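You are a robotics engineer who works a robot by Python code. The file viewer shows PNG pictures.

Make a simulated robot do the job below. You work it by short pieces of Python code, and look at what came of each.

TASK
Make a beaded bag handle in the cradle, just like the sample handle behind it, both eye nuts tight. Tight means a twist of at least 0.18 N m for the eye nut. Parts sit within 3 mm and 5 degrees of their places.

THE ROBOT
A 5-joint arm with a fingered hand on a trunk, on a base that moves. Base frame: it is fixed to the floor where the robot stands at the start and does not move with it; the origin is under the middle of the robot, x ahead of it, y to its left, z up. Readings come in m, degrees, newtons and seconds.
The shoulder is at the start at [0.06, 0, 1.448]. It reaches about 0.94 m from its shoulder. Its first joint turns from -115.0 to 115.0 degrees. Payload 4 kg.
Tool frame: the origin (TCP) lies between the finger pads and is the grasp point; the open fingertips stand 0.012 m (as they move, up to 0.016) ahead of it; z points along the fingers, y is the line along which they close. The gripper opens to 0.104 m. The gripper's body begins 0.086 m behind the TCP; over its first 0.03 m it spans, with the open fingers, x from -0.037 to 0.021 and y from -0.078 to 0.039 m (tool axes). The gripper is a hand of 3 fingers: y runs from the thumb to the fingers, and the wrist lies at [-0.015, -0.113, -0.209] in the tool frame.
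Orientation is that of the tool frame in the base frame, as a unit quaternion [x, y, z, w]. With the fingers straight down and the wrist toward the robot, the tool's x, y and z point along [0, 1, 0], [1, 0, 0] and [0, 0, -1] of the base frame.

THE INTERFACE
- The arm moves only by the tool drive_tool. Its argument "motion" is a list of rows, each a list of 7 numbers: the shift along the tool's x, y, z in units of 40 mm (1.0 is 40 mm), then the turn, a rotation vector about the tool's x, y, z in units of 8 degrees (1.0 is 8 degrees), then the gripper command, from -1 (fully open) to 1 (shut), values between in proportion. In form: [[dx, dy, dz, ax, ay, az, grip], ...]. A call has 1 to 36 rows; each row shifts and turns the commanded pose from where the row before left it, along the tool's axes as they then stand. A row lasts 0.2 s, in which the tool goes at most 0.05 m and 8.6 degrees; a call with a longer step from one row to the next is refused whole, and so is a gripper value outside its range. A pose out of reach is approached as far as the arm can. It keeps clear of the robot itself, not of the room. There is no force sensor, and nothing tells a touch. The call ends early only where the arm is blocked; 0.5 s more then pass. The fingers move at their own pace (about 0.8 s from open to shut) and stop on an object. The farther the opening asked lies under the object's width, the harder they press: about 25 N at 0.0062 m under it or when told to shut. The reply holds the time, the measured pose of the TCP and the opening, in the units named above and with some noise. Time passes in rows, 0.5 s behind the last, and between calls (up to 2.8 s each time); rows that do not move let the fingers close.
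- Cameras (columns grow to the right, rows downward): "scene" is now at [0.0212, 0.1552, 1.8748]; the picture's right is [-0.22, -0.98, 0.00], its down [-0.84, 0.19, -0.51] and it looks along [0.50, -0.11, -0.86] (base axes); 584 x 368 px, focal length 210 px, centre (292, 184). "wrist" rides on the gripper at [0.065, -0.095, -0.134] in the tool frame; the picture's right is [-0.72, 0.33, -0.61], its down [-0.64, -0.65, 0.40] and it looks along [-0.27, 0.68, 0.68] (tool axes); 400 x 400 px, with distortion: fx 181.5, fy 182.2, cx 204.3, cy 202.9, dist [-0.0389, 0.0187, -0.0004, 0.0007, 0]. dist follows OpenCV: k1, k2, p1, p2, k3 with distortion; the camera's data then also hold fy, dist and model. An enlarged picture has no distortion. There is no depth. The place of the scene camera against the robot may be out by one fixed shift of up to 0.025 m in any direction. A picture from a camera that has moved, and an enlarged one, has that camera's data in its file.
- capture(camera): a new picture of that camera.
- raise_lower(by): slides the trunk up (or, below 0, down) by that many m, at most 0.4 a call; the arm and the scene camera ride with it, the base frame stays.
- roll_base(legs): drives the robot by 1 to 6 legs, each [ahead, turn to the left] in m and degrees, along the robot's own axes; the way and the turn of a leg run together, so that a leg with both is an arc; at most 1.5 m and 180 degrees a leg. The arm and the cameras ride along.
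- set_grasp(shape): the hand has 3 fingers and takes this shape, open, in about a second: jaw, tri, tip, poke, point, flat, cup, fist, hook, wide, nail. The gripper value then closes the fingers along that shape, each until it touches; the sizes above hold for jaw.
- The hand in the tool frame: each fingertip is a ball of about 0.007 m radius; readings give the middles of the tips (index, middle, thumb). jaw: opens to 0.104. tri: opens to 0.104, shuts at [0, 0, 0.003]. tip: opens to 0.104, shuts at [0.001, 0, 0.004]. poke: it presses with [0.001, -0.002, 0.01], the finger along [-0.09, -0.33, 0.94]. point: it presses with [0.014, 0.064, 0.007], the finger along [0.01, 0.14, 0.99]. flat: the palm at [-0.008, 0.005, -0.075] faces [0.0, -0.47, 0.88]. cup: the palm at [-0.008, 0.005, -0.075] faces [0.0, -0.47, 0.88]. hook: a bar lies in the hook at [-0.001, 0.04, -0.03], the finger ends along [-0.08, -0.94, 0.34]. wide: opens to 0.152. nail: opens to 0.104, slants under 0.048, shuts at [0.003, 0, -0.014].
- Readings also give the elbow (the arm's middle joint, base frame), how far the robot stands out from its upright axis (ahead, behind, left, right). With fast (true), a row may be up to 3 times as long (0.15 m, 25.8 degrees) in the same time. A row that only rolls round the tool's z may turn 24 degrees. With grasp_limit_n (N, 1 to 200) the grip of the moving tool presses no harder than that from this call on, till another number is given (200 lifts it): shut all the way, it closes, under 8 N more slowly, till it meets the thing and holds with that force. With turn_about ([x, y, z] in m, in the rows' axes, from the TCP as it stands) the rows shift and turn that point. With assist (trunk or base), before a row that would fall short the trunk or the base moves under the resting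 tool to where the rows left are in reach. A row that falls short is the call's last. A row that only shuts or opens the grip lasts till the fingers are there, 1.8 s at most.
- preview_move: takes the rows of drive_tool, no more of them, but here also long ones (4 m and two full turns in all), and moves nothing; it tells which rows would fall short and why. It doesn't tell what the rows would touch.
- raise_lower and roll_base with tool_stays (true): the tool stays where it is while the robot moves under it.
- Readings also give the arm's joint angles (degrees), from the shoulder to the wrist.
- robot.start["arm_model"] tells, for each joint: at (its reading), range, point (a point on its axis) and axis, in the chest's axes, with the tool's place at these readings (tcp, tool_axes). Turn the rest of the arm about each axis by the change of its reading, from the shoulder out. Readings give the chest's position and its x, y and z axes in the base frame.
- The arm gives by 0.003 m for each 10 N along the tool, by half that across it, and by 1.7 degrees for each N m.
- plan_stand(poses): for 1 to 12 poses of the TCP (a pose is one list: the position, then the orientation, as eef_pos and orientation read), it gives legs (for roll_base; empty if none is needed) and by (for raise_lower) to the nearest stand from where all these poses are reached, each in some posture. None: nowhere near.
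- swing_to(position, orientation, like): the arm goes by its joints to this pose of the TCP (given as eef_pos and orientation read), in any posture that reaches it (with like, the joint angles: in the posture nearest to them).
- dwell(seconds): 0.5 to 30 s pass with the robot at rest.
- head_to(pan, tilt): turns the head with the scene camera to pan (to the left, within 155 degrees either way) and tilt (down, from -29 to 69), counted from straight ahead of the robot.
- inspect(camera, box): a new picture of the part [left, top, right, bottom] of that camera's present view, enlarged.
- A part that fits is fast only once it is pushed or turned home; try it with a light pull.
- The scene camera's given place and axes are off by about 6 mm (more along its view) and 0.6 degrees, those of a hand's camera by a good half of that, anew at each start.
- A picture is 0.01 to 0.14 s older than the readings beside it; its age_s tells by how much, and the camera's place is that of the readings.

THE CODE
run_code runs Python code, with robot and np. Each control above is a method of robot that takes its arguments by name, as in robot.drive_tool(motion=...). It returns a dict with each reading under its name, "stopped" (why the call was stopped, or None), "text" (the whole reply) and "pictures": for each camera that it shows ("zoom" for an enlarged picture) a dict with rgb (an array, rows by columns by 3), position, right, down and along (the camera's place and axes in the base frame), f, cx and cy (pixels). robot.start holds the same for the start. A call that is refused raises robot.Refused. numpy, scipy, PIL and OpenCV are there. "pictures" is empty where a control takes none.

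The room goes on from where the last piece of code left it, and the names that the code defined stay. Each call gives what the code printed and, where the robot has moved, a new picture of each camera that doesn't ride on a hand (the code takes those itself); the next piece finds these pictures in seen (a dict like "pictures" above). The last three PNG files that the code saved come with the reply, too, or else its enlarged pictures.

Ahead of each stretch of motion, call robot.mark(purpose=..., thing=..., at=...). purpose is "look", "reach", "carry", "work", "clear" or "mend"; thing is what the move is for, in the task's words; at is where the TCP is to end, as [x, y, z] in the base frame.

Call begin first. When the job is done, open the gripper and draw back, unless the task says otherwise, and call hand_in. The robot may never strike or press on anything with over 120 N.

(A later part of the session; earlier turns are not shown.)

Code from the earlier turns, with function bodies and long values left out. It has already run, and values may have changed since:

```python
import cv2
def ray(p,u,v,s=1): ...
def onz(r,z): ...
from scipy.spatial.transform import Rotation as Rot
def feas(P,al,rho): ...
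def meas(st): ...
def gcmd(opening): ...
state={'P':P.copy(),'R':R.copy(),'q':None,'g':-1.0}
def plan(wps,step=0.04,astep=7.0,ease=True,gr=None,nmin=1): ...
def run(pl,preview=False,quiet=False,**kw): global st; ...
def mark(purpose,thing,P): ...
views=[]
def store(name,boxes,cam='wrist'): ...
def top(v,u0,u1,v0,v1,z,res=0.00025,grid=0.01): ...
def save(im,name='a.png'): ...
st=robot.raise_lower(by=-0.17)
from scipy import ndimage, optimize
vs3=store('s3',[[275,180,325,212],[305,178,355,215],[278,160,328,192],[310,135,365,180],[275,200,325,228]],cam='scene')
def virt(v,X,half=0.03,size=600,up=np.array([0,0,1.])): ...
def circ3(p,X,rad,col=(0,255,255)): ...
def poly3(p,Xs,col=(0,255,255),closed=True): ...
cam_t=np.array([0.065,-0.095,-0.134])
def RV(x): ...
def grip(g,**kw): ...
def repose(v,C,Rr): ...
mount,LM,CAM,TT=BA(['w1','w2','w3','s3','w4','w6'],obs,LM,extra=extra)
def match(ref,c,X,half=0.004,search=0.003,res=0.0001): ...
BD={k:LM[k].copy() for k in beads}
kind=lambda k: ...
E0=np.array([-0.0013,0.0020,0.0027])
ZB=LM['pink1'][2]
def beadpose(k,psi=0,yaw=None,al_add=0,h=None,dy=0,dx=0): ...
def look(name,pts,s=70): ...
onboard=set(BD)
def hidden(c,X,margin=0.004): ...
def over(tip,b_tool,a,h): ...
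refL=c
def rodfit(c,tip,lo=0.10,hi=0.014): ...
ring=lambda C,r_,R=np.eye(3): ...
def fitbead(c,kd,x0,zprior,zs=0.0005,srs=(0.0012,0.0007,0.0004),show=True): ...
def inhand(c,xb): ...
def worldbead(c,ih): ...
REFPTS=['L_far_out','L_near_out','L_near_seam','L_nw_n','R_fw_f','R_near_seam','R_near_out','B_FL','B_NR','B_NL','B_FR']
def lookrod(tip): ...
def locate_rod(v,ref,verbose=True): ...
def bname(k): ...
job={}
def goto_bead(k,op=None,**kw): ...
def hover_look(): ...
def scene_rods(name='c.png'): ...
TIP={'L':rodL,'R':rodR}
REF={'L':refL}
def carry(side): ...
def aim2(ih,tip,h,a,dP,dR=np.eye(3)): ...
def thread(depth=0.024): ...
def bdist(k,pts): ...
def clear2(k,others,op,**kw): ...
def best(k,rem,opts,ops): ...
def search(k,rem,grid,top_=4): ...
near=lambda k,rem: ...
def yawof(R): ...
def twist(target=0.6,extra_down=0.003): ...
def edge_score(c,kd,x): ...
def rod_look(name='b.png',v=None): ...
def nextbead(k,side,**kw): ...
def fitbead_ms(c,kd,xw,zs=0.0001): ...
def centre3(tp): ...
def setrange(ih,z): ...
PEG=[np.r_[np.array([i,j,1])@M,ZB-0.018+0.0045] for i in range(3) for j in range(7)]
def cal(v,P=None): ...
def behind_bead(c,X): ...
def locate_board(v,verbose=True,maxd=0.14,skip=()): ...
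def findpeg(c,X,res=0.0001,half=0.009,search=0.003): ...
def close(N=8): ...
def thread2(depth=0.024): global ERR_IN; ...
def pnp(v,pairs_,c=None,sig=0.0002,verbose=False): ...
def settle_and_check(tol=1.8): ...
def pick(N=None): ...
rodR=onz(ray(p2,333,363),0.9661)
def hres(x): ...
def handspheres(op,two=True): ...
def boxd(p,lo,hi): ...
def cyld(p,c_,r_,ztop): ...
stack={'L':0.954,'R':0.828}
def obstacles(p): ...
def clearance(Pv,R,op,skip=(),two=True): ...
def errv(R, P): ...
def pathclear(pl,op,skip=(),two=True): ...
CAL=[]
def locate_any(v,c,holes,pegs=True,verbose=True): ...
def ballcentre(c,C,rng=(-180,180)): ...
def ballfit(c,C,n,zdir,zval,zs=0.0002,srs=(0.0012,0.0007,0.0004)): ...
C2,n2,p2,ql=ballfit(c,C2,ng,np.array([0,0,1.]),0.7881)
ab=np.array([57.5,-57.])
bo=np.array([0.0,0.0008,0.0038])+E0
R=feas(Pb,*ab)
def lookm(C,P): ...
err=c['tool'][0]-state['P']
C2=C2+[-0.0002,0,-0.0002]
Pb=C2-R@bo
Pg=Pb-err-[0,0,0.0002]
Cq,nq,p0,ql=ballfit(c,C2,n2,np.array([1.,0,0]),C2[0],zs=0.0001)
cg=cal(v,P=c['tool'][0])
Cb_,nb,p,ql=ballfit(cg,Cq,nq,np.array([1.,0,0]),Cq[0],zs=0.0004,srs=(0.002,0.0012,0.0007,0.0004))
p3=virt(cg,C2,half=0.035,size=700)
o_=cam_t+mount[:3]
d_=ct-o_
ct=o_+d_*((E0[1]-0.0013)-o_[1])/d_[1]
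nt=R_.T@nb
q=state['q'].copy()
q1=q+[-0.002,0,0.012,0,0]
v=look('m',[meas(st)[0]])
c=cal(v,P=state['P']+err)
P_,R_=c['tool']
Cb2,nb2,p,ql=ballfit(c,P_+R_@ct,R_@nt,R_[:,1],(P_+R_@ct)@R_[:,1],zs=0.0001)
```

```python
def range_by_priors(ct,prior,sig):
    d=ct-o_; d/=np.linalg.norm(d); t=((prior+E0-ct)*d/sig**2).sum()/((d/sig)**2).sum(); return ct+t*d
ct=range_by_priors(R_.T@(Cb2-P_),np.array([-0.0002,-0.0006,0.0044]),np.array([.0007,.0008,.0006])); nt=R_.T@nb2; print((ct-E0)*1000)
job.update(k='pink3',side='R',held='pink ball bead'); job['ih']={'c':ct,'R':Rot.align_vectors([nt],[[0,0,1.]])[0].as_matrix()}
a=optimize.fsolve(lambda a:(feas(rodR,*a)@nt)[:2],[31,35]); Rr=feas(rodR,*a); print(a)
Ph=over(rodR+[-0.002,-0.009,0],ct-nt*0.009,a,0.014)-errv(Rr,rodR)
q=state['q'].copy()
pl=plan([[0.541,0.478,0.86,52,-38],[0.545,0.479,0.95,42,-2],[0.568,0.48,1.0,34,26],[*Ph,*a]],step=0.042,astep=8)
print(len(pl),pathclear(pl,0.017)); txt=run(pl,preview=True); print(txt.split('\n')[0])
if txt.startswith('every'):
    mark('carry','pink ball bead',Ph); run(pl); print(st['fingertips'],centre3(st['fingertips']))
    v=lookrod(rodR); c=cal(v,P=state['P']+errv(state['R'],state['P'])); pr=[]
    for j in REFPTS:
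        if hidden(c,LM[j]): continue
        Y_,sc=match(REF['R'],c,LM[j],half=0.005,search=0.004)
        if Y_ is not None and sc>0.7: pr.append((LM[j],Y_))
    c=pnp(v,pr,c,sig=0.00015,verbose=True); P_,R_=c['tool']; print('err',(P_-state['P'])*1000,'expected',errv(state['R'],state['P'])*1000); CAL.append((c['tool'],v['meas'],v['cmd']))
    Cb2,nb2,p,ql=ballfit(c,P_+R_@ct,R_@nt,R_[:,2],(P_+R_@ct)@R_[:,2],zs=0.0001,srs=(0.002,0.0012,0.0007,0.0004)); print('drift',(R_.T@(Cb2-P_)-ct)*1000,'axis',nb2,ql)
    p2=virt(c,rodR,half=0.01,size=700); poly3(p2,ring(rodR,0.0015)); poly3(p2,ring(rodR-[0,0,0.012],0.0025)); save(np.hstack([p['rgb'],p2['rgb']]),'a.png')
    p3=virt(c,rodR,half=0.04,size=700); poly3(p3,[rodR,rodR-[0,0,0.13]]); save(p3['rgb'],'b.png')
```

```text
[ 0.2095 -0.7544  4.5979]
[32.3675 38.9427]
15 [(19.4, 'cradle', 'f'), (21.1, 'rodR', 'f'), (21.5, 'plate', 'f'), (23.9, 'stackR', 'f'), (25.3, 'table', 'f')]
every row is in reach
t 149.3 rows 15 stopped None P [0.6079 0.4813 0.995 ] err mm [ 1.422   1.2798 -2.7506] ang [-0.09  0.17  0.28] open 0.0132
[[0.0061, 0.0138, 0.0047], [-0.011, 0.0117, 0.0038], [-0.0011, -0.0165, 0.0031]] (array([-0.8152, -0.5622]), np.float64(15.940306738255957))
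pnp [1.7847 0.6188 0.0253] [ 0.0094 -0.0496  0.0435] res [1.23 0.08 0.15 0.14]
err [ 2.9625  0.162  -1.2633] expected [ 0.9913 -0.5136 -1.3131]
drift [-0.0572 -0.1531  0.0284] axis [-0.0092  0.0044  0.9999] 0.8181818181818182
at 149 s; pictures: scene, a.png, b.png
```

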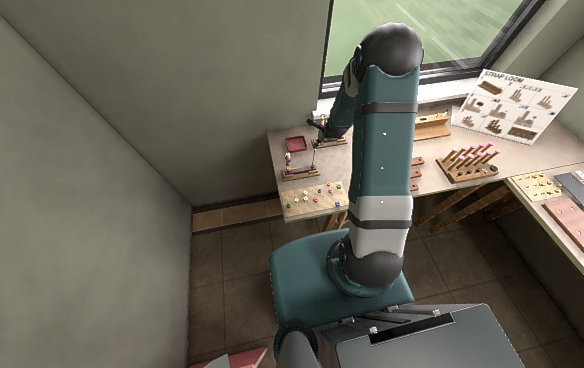

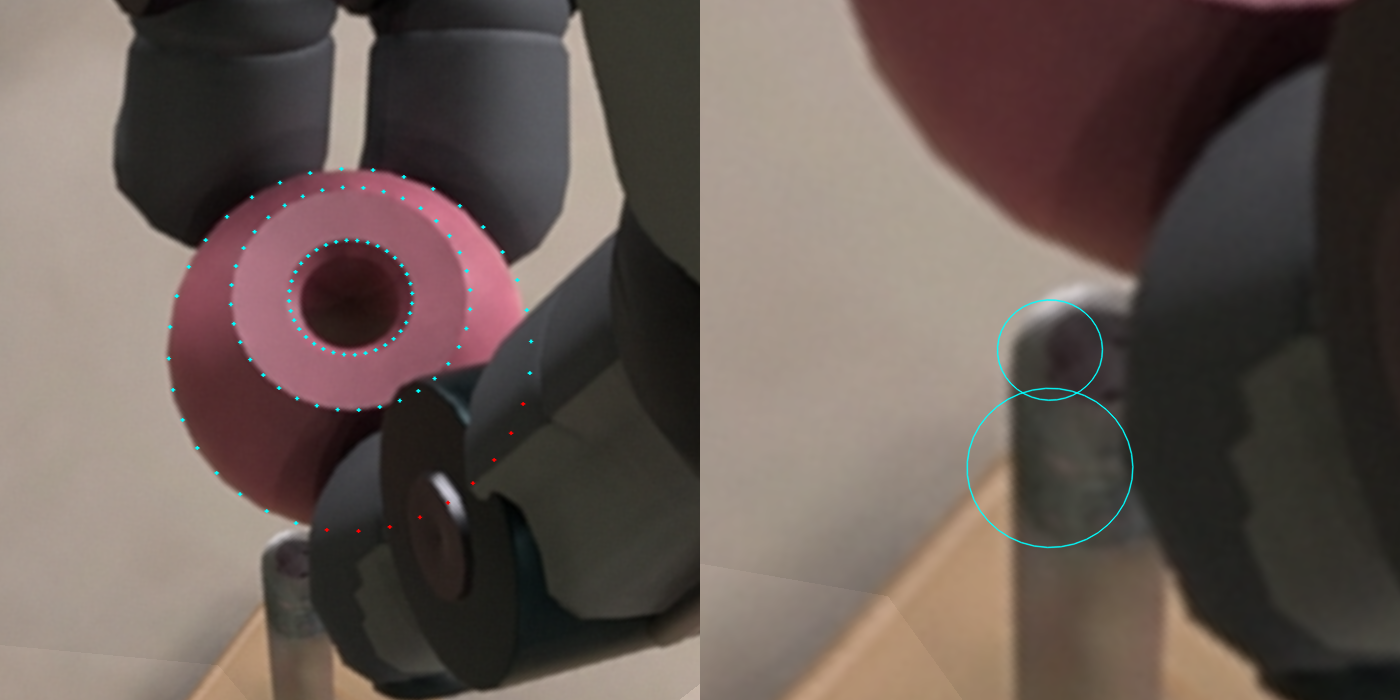

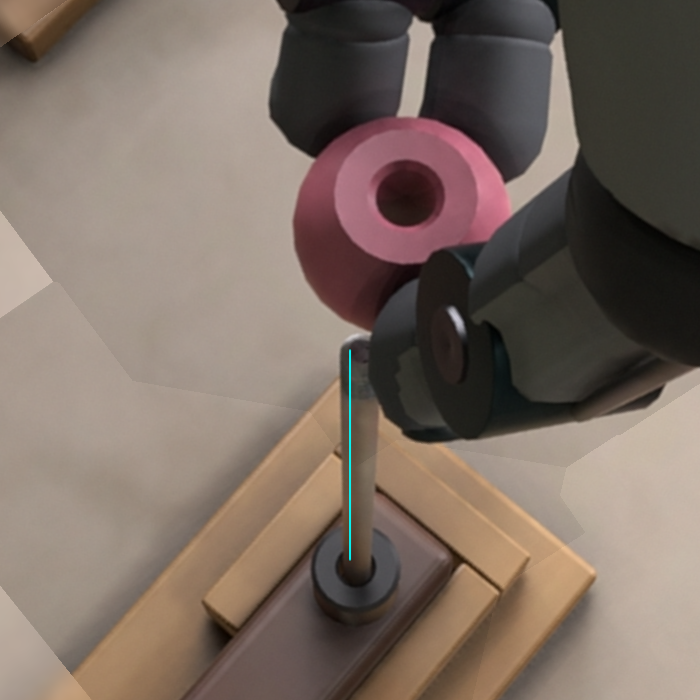

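```python
tipv=onz(ray(p2,395,352),0.9661); print(tipv,rodR); refT=c
ih={'c':R_.T@(Cb2-P_),'R':Rot.align_vectors([R_.T@nb2],[[0,0,1.]])[0].as_matrix()}; ct=ih['c']; nt=ih['R'][:,2]
dR=R_@c['cmd'][1].T; dP=P_-state['P']+[-0.0005,-0.0004,-0.0003]; q=state['q'].copy(); a=q[3:]
def locT(v,P):
    c=cal(v,P=P); pr=[]
    for j in REFPTS+['R_near_in','R_far_out','R_fw_n']:
        if hidden(c,LM[j]) or hidden(refT,LM[j]): continue
        Y_,sc=match(refT,c,LM[j],half=0.005,search=0.004)
        if Y_ is not None and sc>0.8: pr.append((LM[j],Y_))
    return pnp(v,pr,c,sig=0.00015,verbose=True)
qa=aim2(ih,tipv,0.004,a,dP,dR); qb=aim2(ih,tipv,0.002,a,dP,dR); qm=0.25*q+0.75*qa; qm[2]=0.45*q[2]+0.55*qa[2]
mark('carry','pink ball bead',qb[:3]); run([(qm,1.0),(qa,1.0),(qb,1.0)],quiet=True)
c=locT(lookrod(tipv),state['P']+dP); P_,R_=c['tool']; e=P_+R_@(ct-nt*0.009)-tipv; print('mouth - tip',e*1000)
if np.linalg.norm(e[:2])<0.0012:
    qc=state['q']-np.r_[e[:2],e[2]+0.005,0,0]; run([((state['q']+qc)/2,1.0),(qc,1.0)],quiet=True)
    c=locT(lookrod(tipv),state['P']+dP); P_,R_=c['tool']; e=P_+R_@(ct-nt*0.009)-tipv; print('mouth - tip',e*1000)
Cb3,nb3,p,ql=ballfit(c,P_+R_@ct,R_@nt,R_[:,2],(P_+R_@ct)@R_[:,2],zs=0.0001); print('slip',(R_.T@(Cb3-P_)-ct)*1000,nb3,ql,st['fingertips']); save(p['rgb'],'a.png')
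```

```text
[0.6094 0.4889 0.9661] [0.6104 0.4897 0.9661]
pnp [0.1934 0.4432 0.7277] [ 0.0224 -0.007  -0.0204] res [3.22 0.01 0.08 0.02 0.12 0.04 3.73 0.06 0.03 0.14]
mouth - tip [0.2159 0.5229 2.7143]
pnp [0.3429 0.4696 0.1832] [ 0.0276 -0.0106 -0.0214] res [3.32 0.02 0.03 0.03 0.09 0.03 3.99 0.09 0.07 0.13]
mouth - tip [ 0.1643  0.0073 -5.5492]
slip [ 0.1572 -0.0742  0.0282] [-0.0015  0.0046  1.    ] 0.8282828282828283 [[0.0061, 0.0138, 0.0047], [-0.011, 0.0117, 0.0038], [-0.0011, -0.0165, 0.0031]]
at 151 s; pictures: scene, a.png
```

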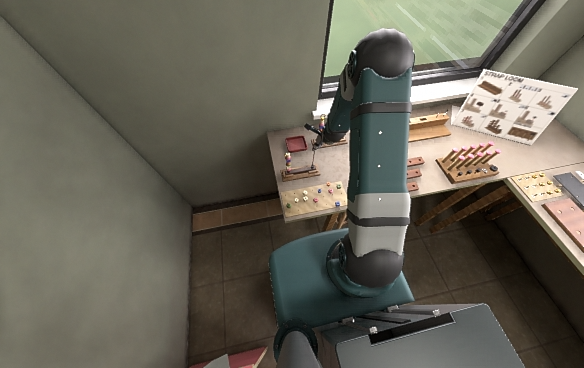

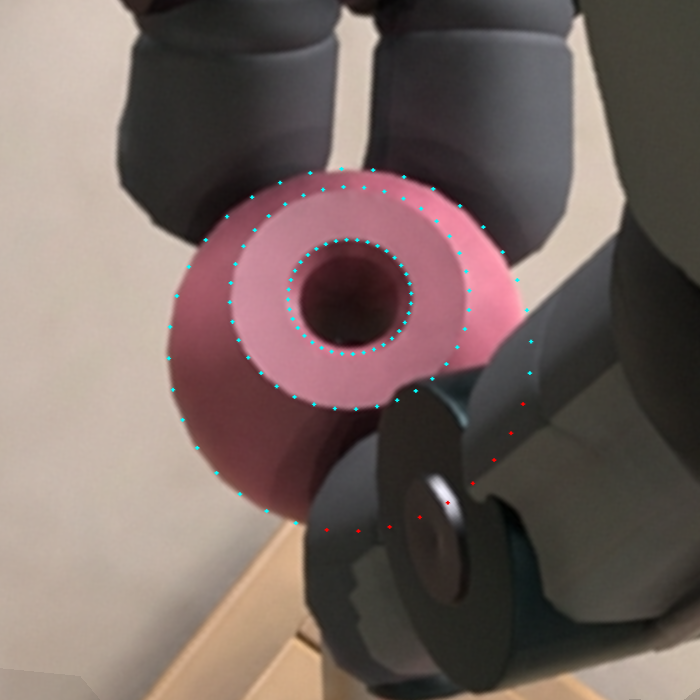

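```python
qc=state['q']-[0,0,0.019,0,0]; mark('carry','pink ball bead',qc[:3]); run(plan([qc],step=0.01),quiet=True)
c=locT(lookrod(tipv),state['P']+dP); P_,R_=c['tool']; p=virt(c,P_+R_@ct,half=0.022,size=700); poly3(p,ring(tipv,0.0015)); save(p['rgb'],'a.png')
sv=store('sb',[[276,186,316,212],[305,180,350,210]],cam='scene'); views.pop()
cs3=repose(sv,CAM['s3'][0]+(sv['base']['position']-vs3['base']['position']),CAM['s3'][1])
im=top(cs3,0.37,0.53,0.36,0.68,ZB,res=0.00025)
for j in onboard: cv2.circle(im,(int((0.68-BD[j][1])/0.00025),int((0.53-BD[j][0])/0.00025)),14,(0,255,255),1)
save(im,'b.png')
```

```text
pnp [0.2968 0.5182 0.298 ] [ 0.0195 -0.0057 -0.027 ] res [0.06 0.04 0.05 0.03 0.02 0.16]
at 152 s; pictures: scene, a.png, b.png
```

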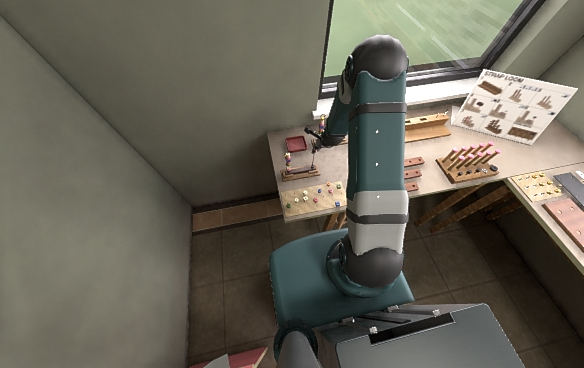

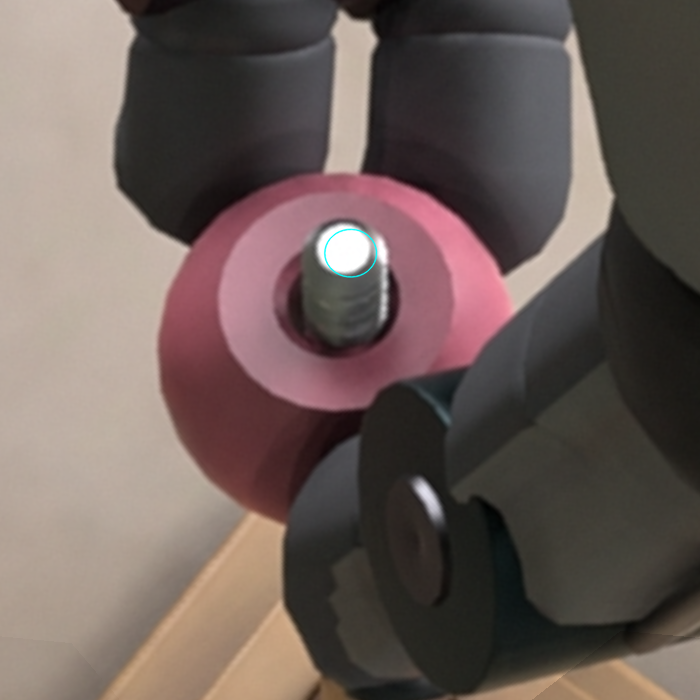

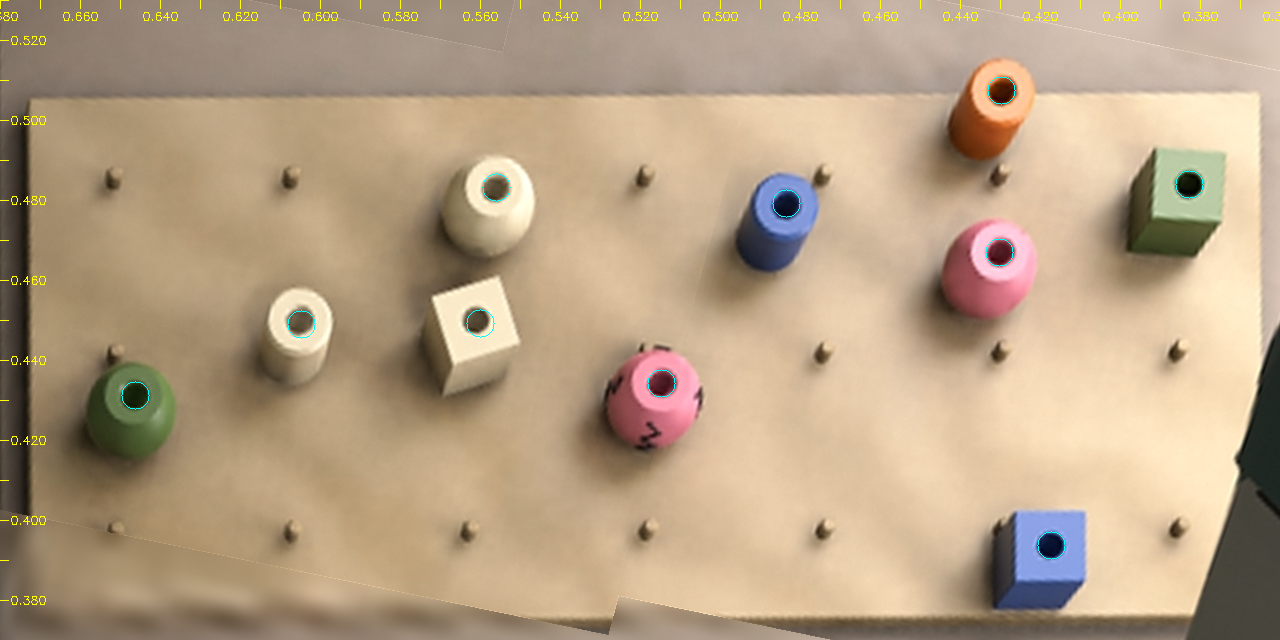

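```python
BD['ccube1']=np.array([0.4498,0.5606,ZB]); stack['R']=0.846
q=state['q'].copy(); g=gcmd(0.032)
mark('clear','pink ball bead',[0.575,0.50,1.0]); run([(q,g)],quiet=True)
pl=plan([[q[0]-0.001,q[1],0.988,*q[3:]],[0.575,0.497,1.0,35,24],[0.53,0.52,0.95,37,0]],step=0.04); print(pathclear(pl[1:],0.032)); run(pl)
st=robot.set_grasp(shape='tip'); state['g']=-1.0; print(st['text'])
v=look('t',[meas(st)[0],meas(st)[0]+[0.04,0,0.02],meas(st)[0]+[0.02,0,0.04],BD['ccube1']]); c=cal(v)
p=virt(c,meas(st)[0]+[0.0,0,0.02],half=0.08,size=900)
for t in st['fingertips']: circ3(p,c['tool'][0]+c['tool'][1]@(np.array(t)+E0),0.0067,(255,255,0))
save(p['rgb'],'a.png'); scene_rods('b.png')
```

```text
[(16.4, 'rodR', 'f'), (84.0, 'stackL', 'f'), (89.7, 'rodL', 'f'), (99.6, 'stackR', 'f'), (128.7, 'cradle', 'f')]
t 155.2 rows 9 stopped None P [0.5306 0.5194 0.9471] err mm [ 0.5955 -0.6183 -2.9   ] ang [-0.07  0.32  0.19] open 0.0305
t: 156.1
eef_pos: [0.7196, 0.1846, 0.947]
orientation: [0.889, 0.458, -0.002, -0.002]
opening: 0.102
shape: tip
fingertips: [[-0.0004, 0.0579, 0.0023], [-0.0084, -0.0025, -0.0445], [-0.0003, -0.0578, 0.0023]]
joint angles: [6.2, 42.3, 0.0, 129.3, 0.0, -28.3, 0.0]
elbow: [0.5496, 0.2893, 1.5022]
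trunk travel left (down, up): [-0.791, 0.199]
robot x, y, heading: [0.2873, 0.4693, -29.1]
stands out: [0.584, 0.286, 0.326, 0.326]
chest position: [0.2876, 0.4671, 1.2766]
chest axes: [[0.8716, -0.4903, 0.0], [0.4903, 0.8716, -0.0001], [0.0001, 0.0, 1.0]]
head pan, tilt: [-12.5, 59.3]
at 156 s; pictures: scene, a.png, b.png
```

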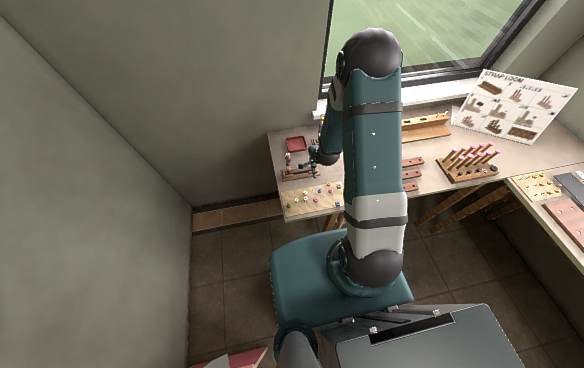

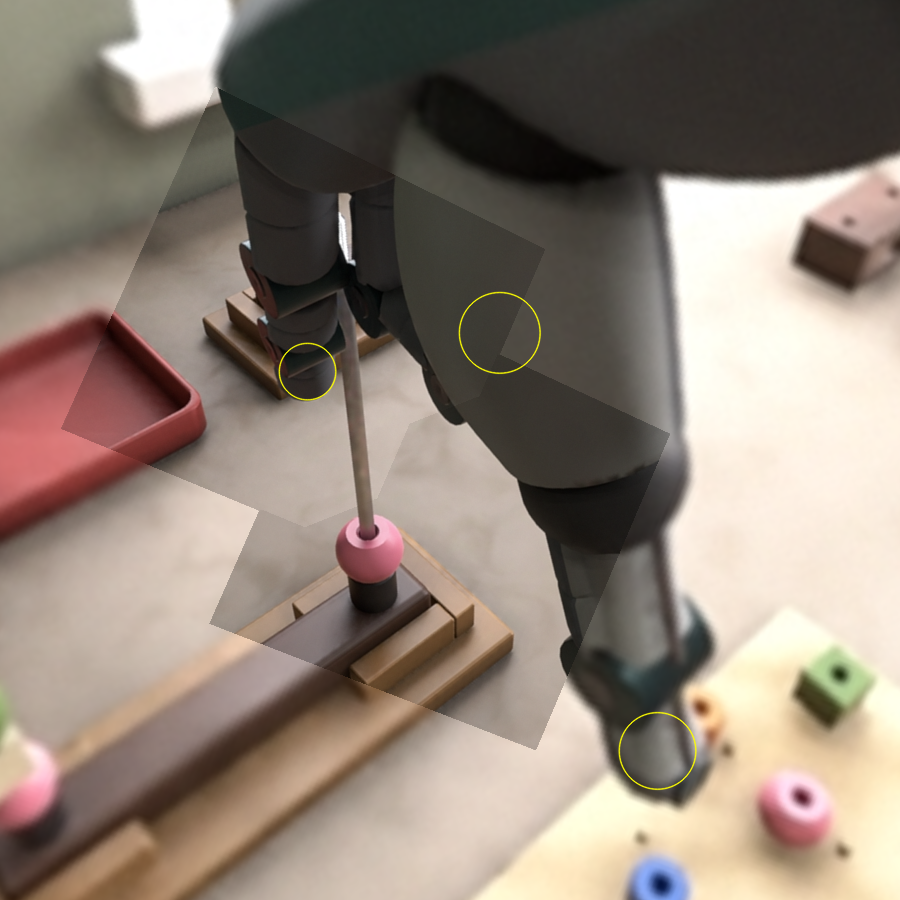

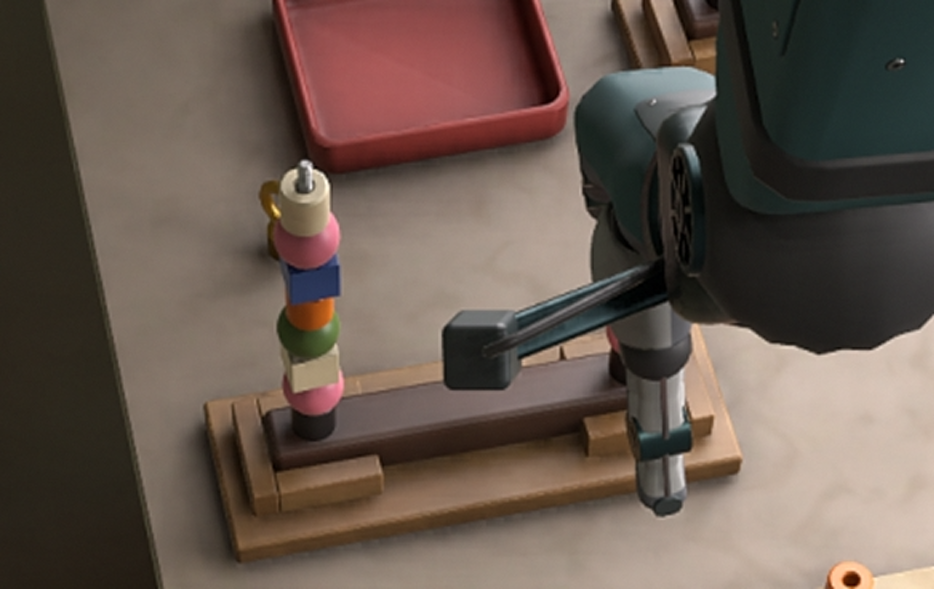

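```python
def go_hover(k,op,wps0=(),**kw):
    Pb,ab=beadpose(k,**kw); Ph=Pb+[0,0,0.024]; q=state['q'].copy(); job.update(k=k,Pb=Pb,ab=ab,op=op,kw=kw)
    pl=plan(list(wps0)+[[Ph[0]+0.012,Ph[1]+(q[1]-Ph[1])*0.1,0.868,*(0.1*q[3:]+0.9*ab)],[*Ph,*ab]],step=0.042,gr=gcmd(op))
    mark('reach',bname(k),Ph); run(pl); return hover_look()
YAW0={'ccube1':16.7}
def settle_and_check(tol=1.8):
    k=job['k']; Pb=job['Pb']
    v=look('g',[BD[k],meas(st)[0]]+[BD[j] for j in onboard if np.linalg.norm(BD[j]-BD[k])<0.12]); c0=locate_board(v,verbose=False,skip=[k])
    d=(c0['tool'][0]-Pb)*1000; print('tool vs target',d,'vs cmd',(c0['tool'][0]-state['P'])*1000,c0.get('npnp'))
    x0=np.r_[BD[k]-[0,0,0.009],0,0,np.radians(YAW0.get(k,0.3))]; xb0,p0,q0=fitbead(c0,kind(k),x0,x0[2],zs=0.0001)
    print('before: moved',(xb0[:3]-x0[:3])*1000,'axis',RV(xb0[3:])[:,2],'yaw',round(np.degrees(xb0[5]),1),round(q0,2),'true tool',(c0['tool'][1].T@(xb0[:3]-c0['tool'][0])-E0)*1000)
    job['c0']=c0; job['p0']=p0; job['xb0']=xb0
    if np.abs(d).max()>tol or np.linalg.norm(xb0[:3]-x0[:3])>0.002: save(p0['rgb'],'a.png'); print('NOT closing'); return False
    return True
def close(N=4):
    k=job['k']; grip(1.0,grasp_limit_n=N,quiet=True); onboard.discard(k); job['held']=bname(k)
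    v=look('g',[BD[k],meas(st)[0]]); cg=cal(v,P=job['c0']['tool'][0])
    x0=job['xb0']+[0,0,0.0002,0,0,0]
    xb,p,qual=fitbead_ms(cg,kind(k),x0)
    job['ih']=inhand(cg,xb); job['cg']=cg
    print('held: moved',(xb[:3]-job['xb0'][:3])*1000,'axis',RV(xb[3:])[:,2],'yaw',round(np.degrees(xb[5]),1),'true tool',(job['ih']['c']-E0)*1000,round(qual,2),'open',st['opening'],st['fingertips'])
    save(np.hstack([job['p0']['rgb'],p['rgb']]),'a.png'); return qual>0.7 and RV(xb[3:])[2,2]>0.99 and st['opening']>0.005
kw=dict(yaw=16.7,h=0.0125,dx=0.002,dy=0.0003)
Pb,ab=beadpose('ccube1',**kw); print(clearance(Pb,feas(Pb,*ab),0.024,skip=['ccube1'],two=False)[:4])
c=go_hover('ccube1',0.0245,**kw); save(virt(c,BD['ccube1'],half=0.05,size=800)['rgb'],'b.png')
print(pick(N=5))
```

```text
[(1.0, 'creamball', 'f'), (5.4, 'board', 't'), (10.8, 'peg', 't'), (11.2, 'table', 't')]
t 157.7 rows 6 stopped None P [0.448  0.5635 0.824 ] err mm [ 0.8364  1.023  -1.1078] ang [-0.07  0.38  0.23] open 0.0299
['ccube1', 'ccyl1', 'green1', 'peg', 'peg', 'peg', 'peg', 'peg', 'peg', 'peg']
pnp [-0.5606 -0.6174 -0.6703] [ 0.0261  0.0006 -0.0348] res [0.2  0.81 0.53 2.36 0.19 0.15 0.23 0.28 0.41 0.27]
tool vs cmd [-0.3502 -0.3451 -2.6317] [[0.0003, 0.0191, 0.0041], [-0.0087, -0.0039, -0.0475], [0.0004, -0.022, 0.0034]]
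tool vs target [-0.1337 -0.2023 -0.2703] vs cmd [-0.5038 -0.4894 -2.5293] 7
before: moved [ 0.5417 -0.0415 -0.1133] axis [-0.0084 -0.0112  0.9999] yaw 17.8 0.92 true tool [0.6263 0.7515 6.7614]
held: moved [-0.8666 -0.14    0.1052] axis [ 0.0181 -0.0029  0.9998] yaw 17.7 true tool [ 0.729  -0.1163  6.6393] 0.93 open 0.015 [[0.0014, 0.0134, 0.0037], [-0.0089, -0.0037, -0.0509], [-0.0001, -0.0154, 0.0027]]
True
at 160 s; pictures: scene, b.png, a.png
```

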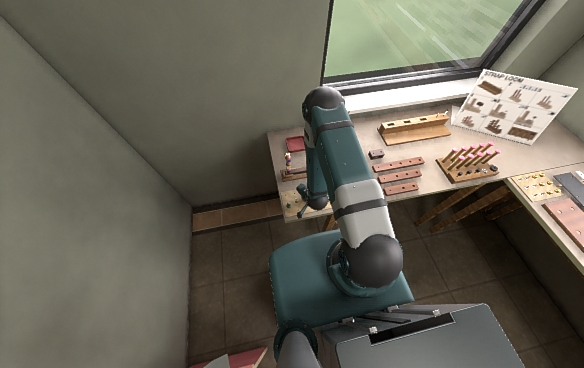

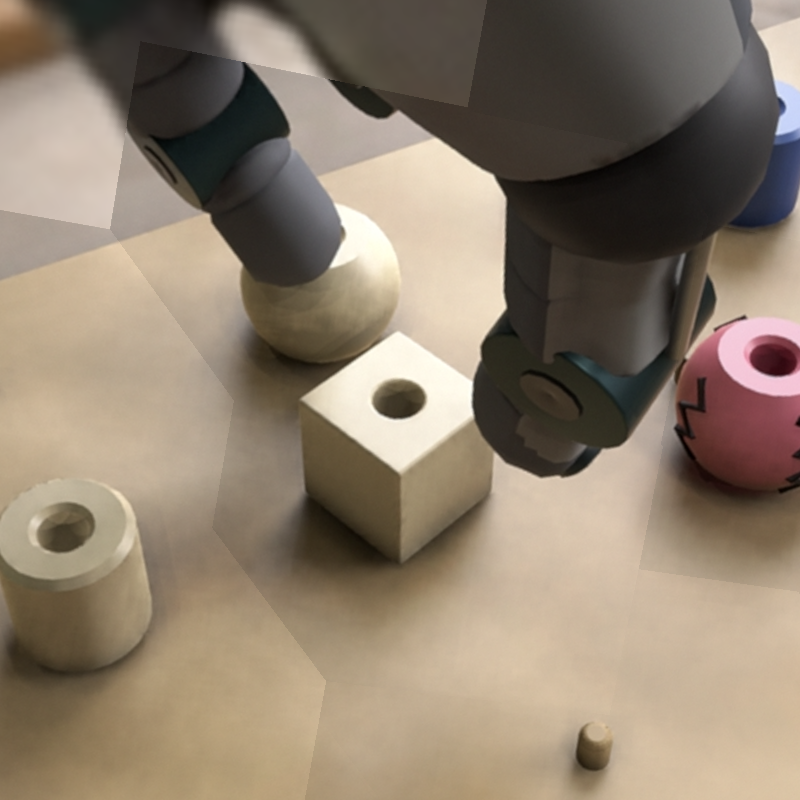

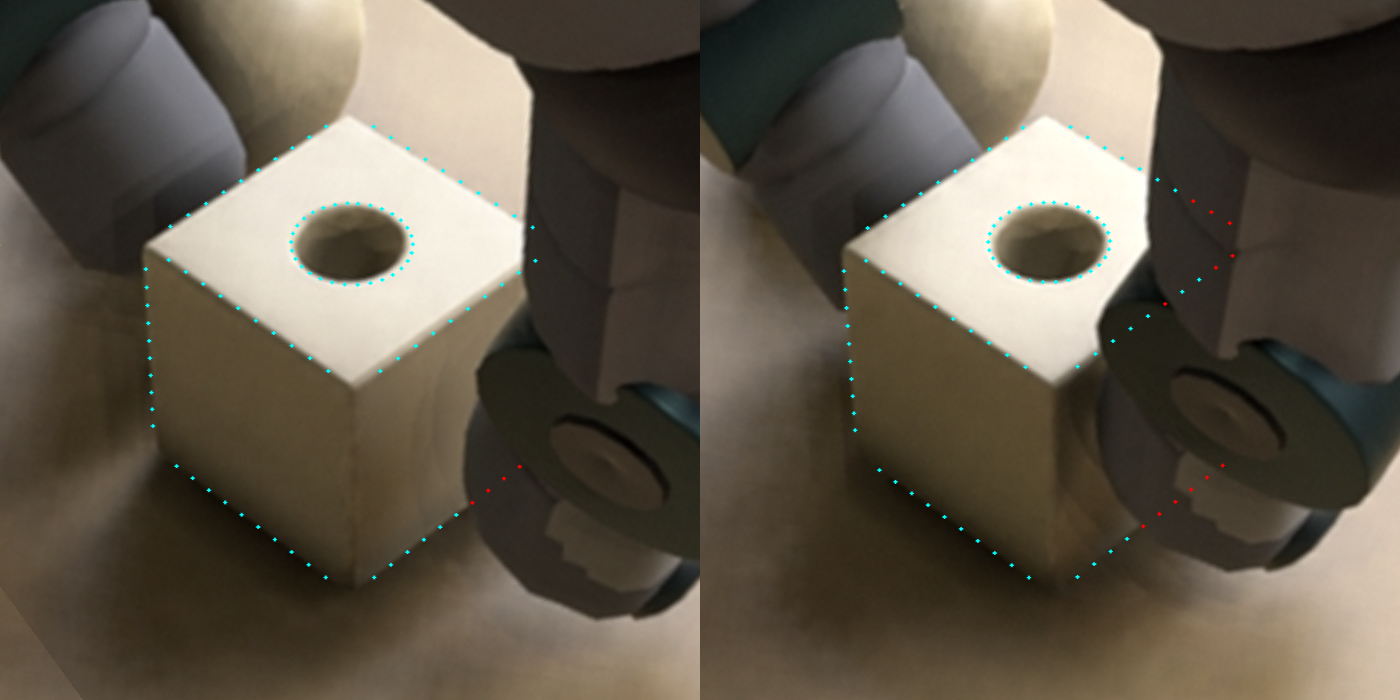

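```python
import inspect as _i
TIP['R']=np.array([0.6096,0.4890,0.9661])
c=carry('R'); print(st['opening'])
```

```text
t 162.7 rows 10 stopped None P [0.6083 0.4844 0.9983] err mm [ 2.6897 -0.1032 -2.7835] ang [-0.03  0.3   0.09] open 0.0149
tool vs cmd [ 2.1322  0.1838 -2.1369]
axis [0.0108 0.0019 0.9999] yaw 8.7 mouth - tip [ 0.5137 -6.4216 14.7881] slip [ 0.2015  0.1155 -0.0706] 0.92 rod [-0.62  2.42]
in tool [-0.4742  2.1001  9.3913]
0.0149
at 163 s; pictures: scene, b.png
```

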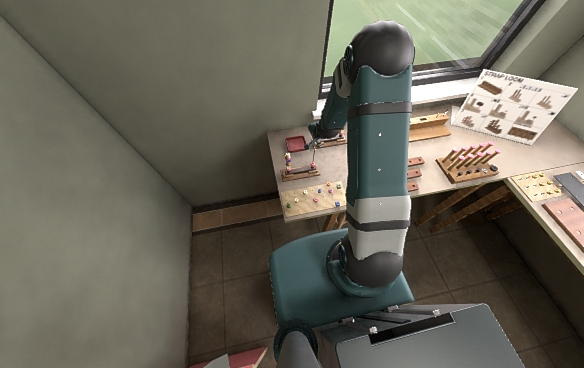

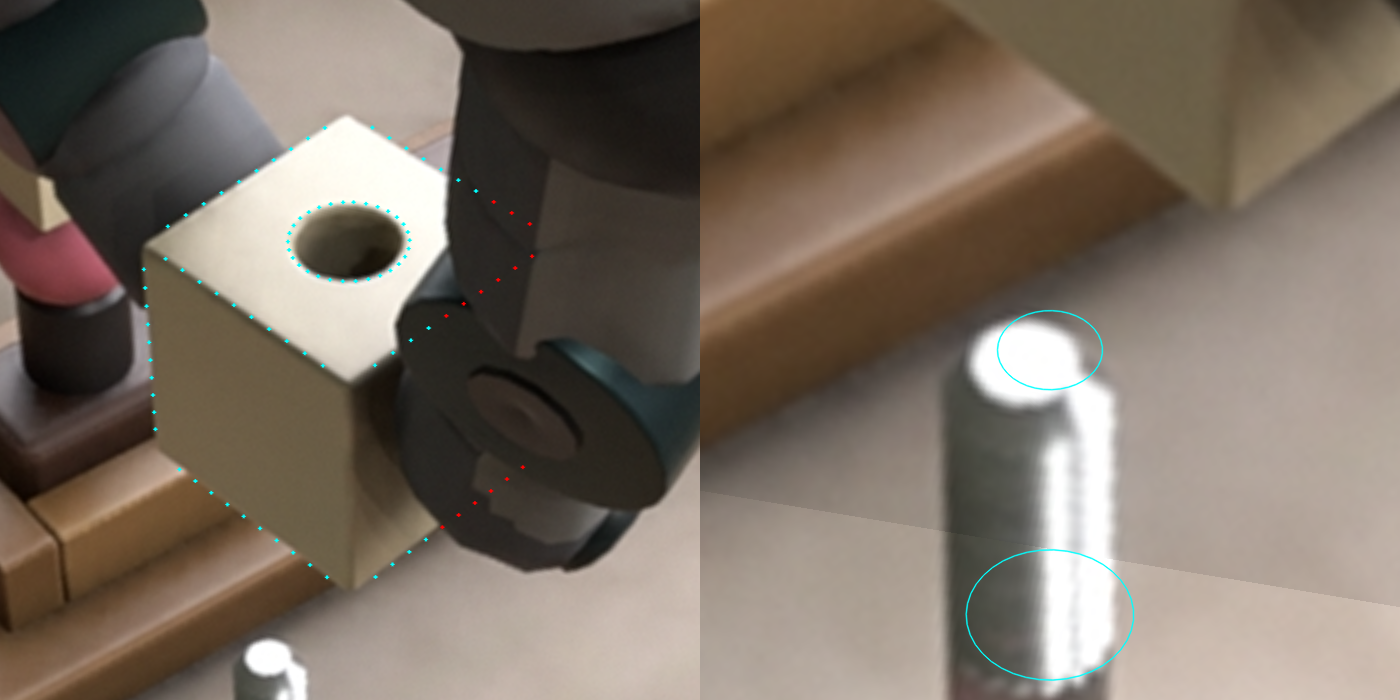

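```python
p2=virt(c,TIP['R'],half=0.01,size=700); t_=onz(ray(p2,325,362),0.9661); print(t_, (t_-TIP['R'])*1000, rodfit(c,t_,0.05,0.022))
TIP['R']=np.array(t_); 
ok=thread2(); print(ok)
```

```text
[0.6096 0.4898 0.9661] [0.0027 0.8442 0.    ] (np.float64(0.09995028975356111), np.float64(2.4195971131351617))
in 5mm: tool vs cmd [ 1.5281  1.0202 -2.1343] mouth - tip [ 1.3667  0.4979 -5.2787] slip [ 0.6975 -0.5344 -0.6765] turned 1.8 0.94 rod [0.06 2.42]
STOP: check
False
at 164 s; pictures: scene, b.png
```

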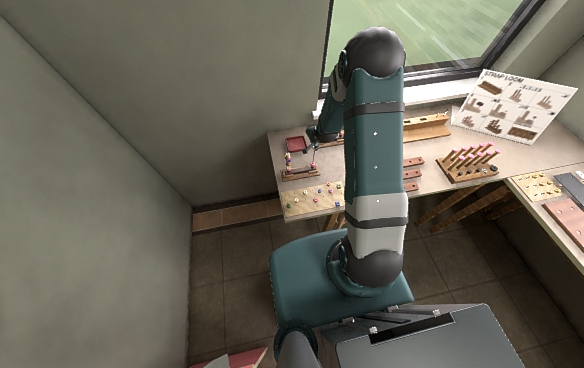

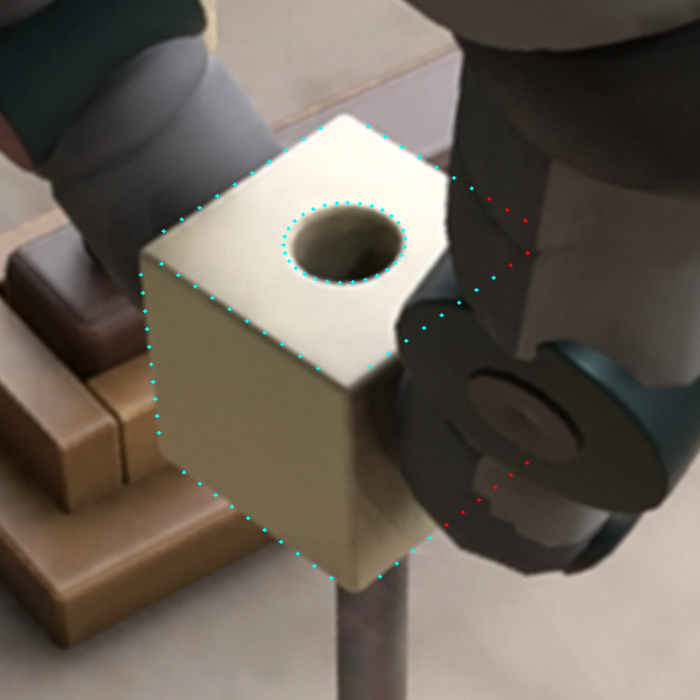

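```python
def finish_thread(e,depth=0.024):
    k=job['k']; side=job['side']; tip=TIP[side]; ih=job['ih']
    qc=state['q'].copy(); qc[2]-=depth-0.005; qc[:2]-=np.clip(np.array(e[:2])/1000,-0.001,0.001)*0.8
    mark('carry',bname(k),qc[:3]); run(plan([qc],step=0.01),quiet=True)
    v=lookrod(tip); c=locate_rod(v,REF.get(side,refL),verbose=False); xw=worldbead(c,ih); job['c']=c
    p2=virt(c,xw[:3],half=0.022,size=700); poly3(p2,ring(tip,0.0015)); save(p2['rgb'],'b.png')
    print('on: mouth - tip',(xw[:3]-RV(xw[3:])[:,2]*0.009-tip)*1000,'rod',np.round(rodfit(c,tip,0.085,0.055),2)); return True
finish_thread([0.9,0.8]); twist()
```

```text
on: mouth - tip [ -0.0919   0.2945 -24.4399] rod [0.14 2.42]
twist by -8.8
cube yaw 1.5 axis [ 0.0127 -0.0244  0.9996] centre - tip [  0.8367  -0.4956 -19.2072] 0.94 rod [0.37 2.43]
at 166 s; pictures: scene, b.png, a.png
```

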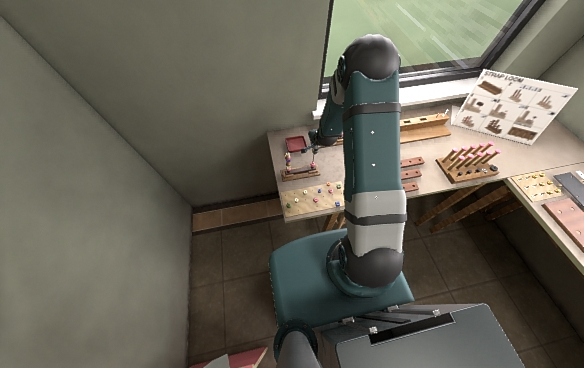

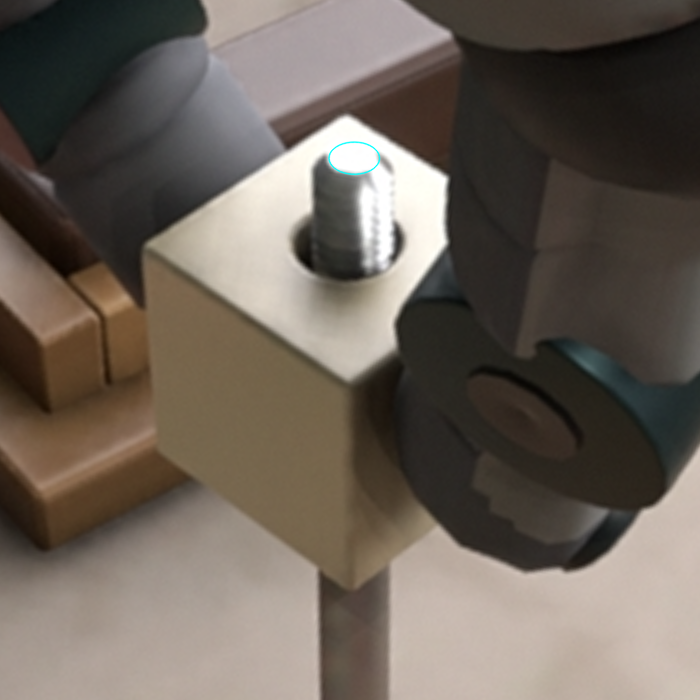

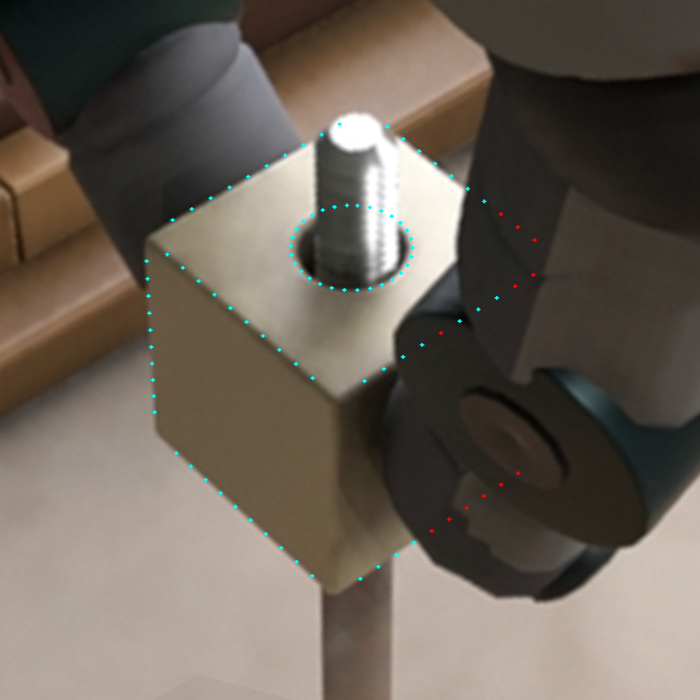

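```python
stack['R']=0.864
c=goto_bead('green1','R' and 0.029,psi=0,h=0.0097,dx=0.002)
sv=store('s',[ ],cam='scene') if False else None
```

```text
t 169.4 rows 10 stopped None P [0.4279 0.6474 0.8199] err mm [-0.2724  0.592  -2.8106] ang [-0.32  0.14  0.15] open 0.029
['green1', 'peg', 'peg', 'peg']
pnp [-0.5642 -1.1027 -0.3631] [-0.0073  0.0103 -0.014 ] res [0.08 0.57 0.13 0.25]
tool vs cmd [-0.7622 -1.2651 -2.6195] [[-0.0001, 0.0211, 0.0038], [-0.0083, -0.0038, -0.0471], [-0.0002, -0.0227, 0.0017]]
at 169 s; pictures: scene, 1253_zoom.png, 1254_zoom.png, 1255_zoom.png
```

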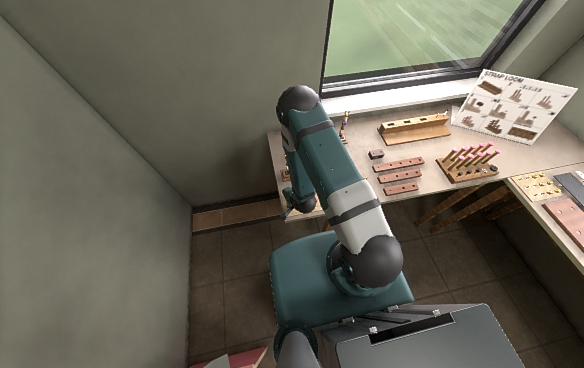

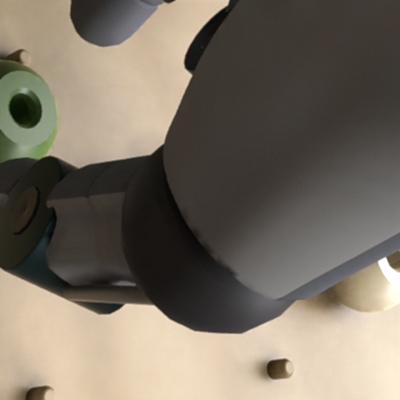

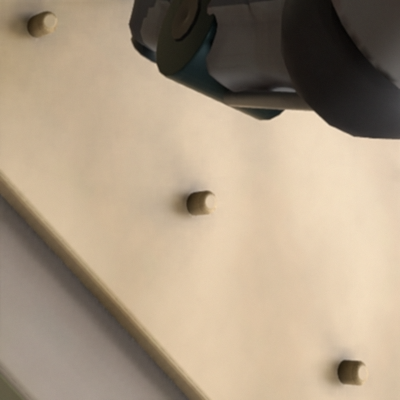

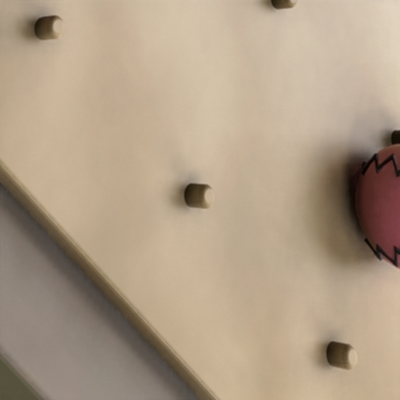

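```python
Pb,ab=beadpose('green1',psi=0,h=0.0093,dx=0.002,dy=-0.001); print((Pb-job['Pb'])*1000,ab,job['ab']); job.update(Pb=Pb,ab=ab)
ok=pick(N=4); print(ok)
```

```text
[ 0.9739  0.2268 -0.4   ] [37.0002  0.    ] [37.0002  0.    ]
tool vs target [0.4764 0.1691 0.2782] vs cmd [-0.1409 -0.6699 -1.9735] 2
before: moved [-0.2852  0.0007  0.0284] axis [0.0125 0.0054 0.9999] yaw 0.3 0.92 true tool [ 0.0171 -0.9698  4.0498]
held: moved [ 0.0226 -0.1528  0.2095] axis [0.0283 0.0061 0.9996] yaw 0.3 true tool [-0.1364 -0.9855  3.8411] 0.75 open 0.0202 [[0.0009, 0.0213, 0.0044], [-0.008, -0.0039, -0.0494], [0.0017, -0.0127, 0.003]]
True
at 172 s; pictures: scene, a.png
```

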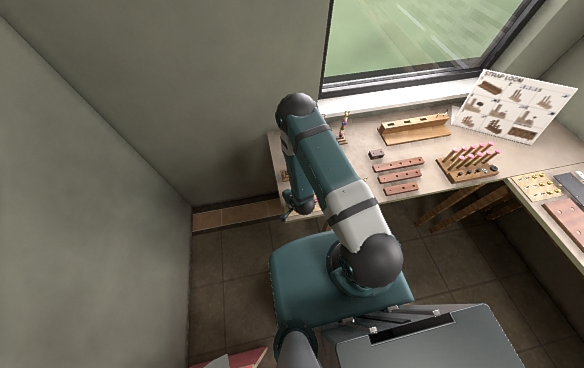

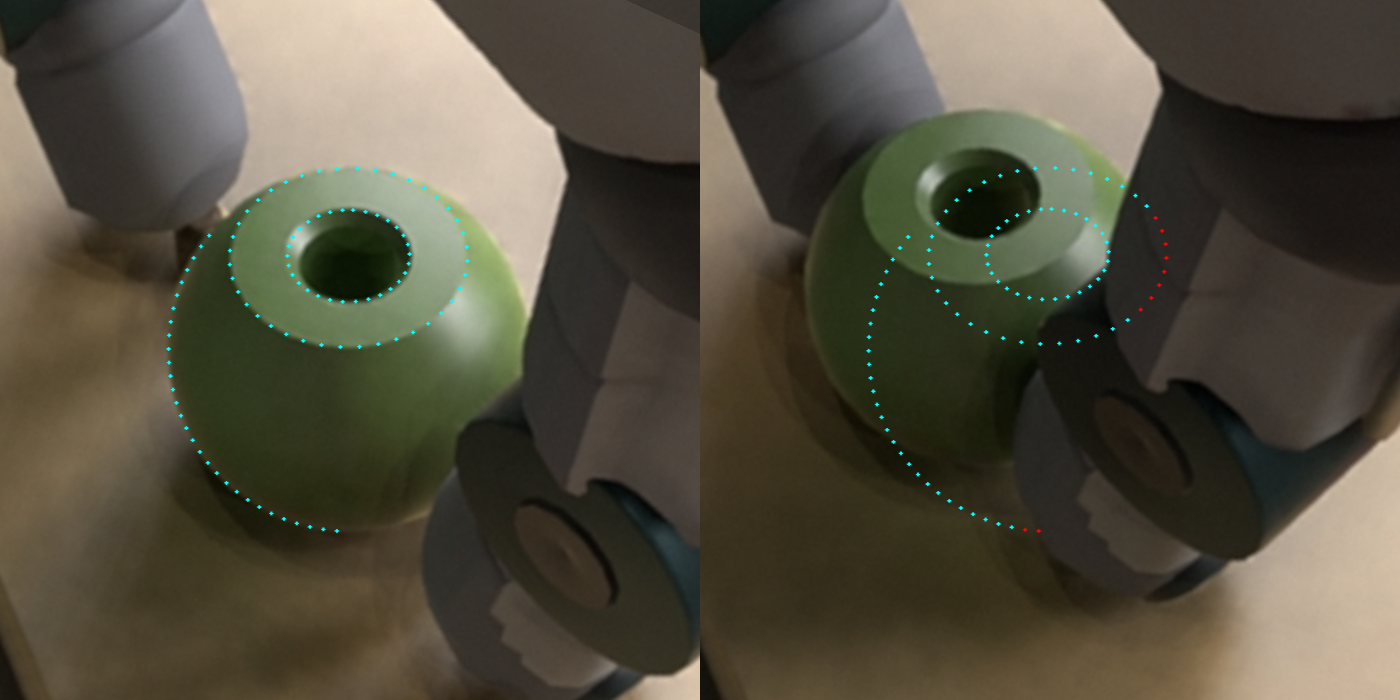

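```python
print(PEG if not isinstance(PEG,dict) else {k:np.round(v,4) for k,v in PEG.items()})
v=look('g',[BD['green1'],meas(st)[0]]); cg=cal(v,P=job['c0']['tool'][0])
x0=job['xb0'].copy(); yv=cg['tool'][1][:,1]; x0[:3]+=yv*0.0053
xb,p,qual=fitbead_ms(cg,'ball',x0); print('moved',(xb[:3]-job['xb0'][:3])*1000,RV(xb[3:])[:,2],qual,(inhand(cg,xb)['c']-E0)*1000)
pw=virt(job['c0'],BD['green1']-[0,0,0.009],half=0.04,size=700)
save(np.hstack([p['rgb'],pw['rgb']]),'a.png')
```

```text
[array([0.4037, 0.6494, 0.7873]), array([0.4038, 0.6045, 0.7873]), array([0.404 , 0.5596, 0.7873]), array([0.4041, 0.5147, 0.7873]), array([0.4042, 0.4698, 0.7873]), array([0.4044, 0.4249, 0.7873]), array([0.4045, 0.38  , 0.7873]), array([0.4489, 0.6496, 0.7873]), array([0.449 , 0.6047, 0.7873]), array([0.4491, 0.5598, 0.7873]), array([0.4492, 0.5149, 0.7873]), array([0.4494, 0.47  , 0.7873]), array([0.4495, 0.4251, 0.7873]), array([0.4496, 0.3802, 0.7873]), array([0.494 , 0.6498, 0.7873]), array([0.4941, 0.6049, 0.7873]), array([0.4943, 0.56  , 0.7873]), array([0.4944, 0.5151, 0.7873]), array([0.4945, 0.4702, 0.7873]), array([0.4947, 0.4253, 0.7873]), array([0.4948, 0.3804, 0.7873])]
moved [ 6.5594  1.8221 -0.0032] [-0.0017  0.0123  0.9999] 0.99 [0.2717 5.8313 4.0381]
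at 172 s; pictures: a.png
```

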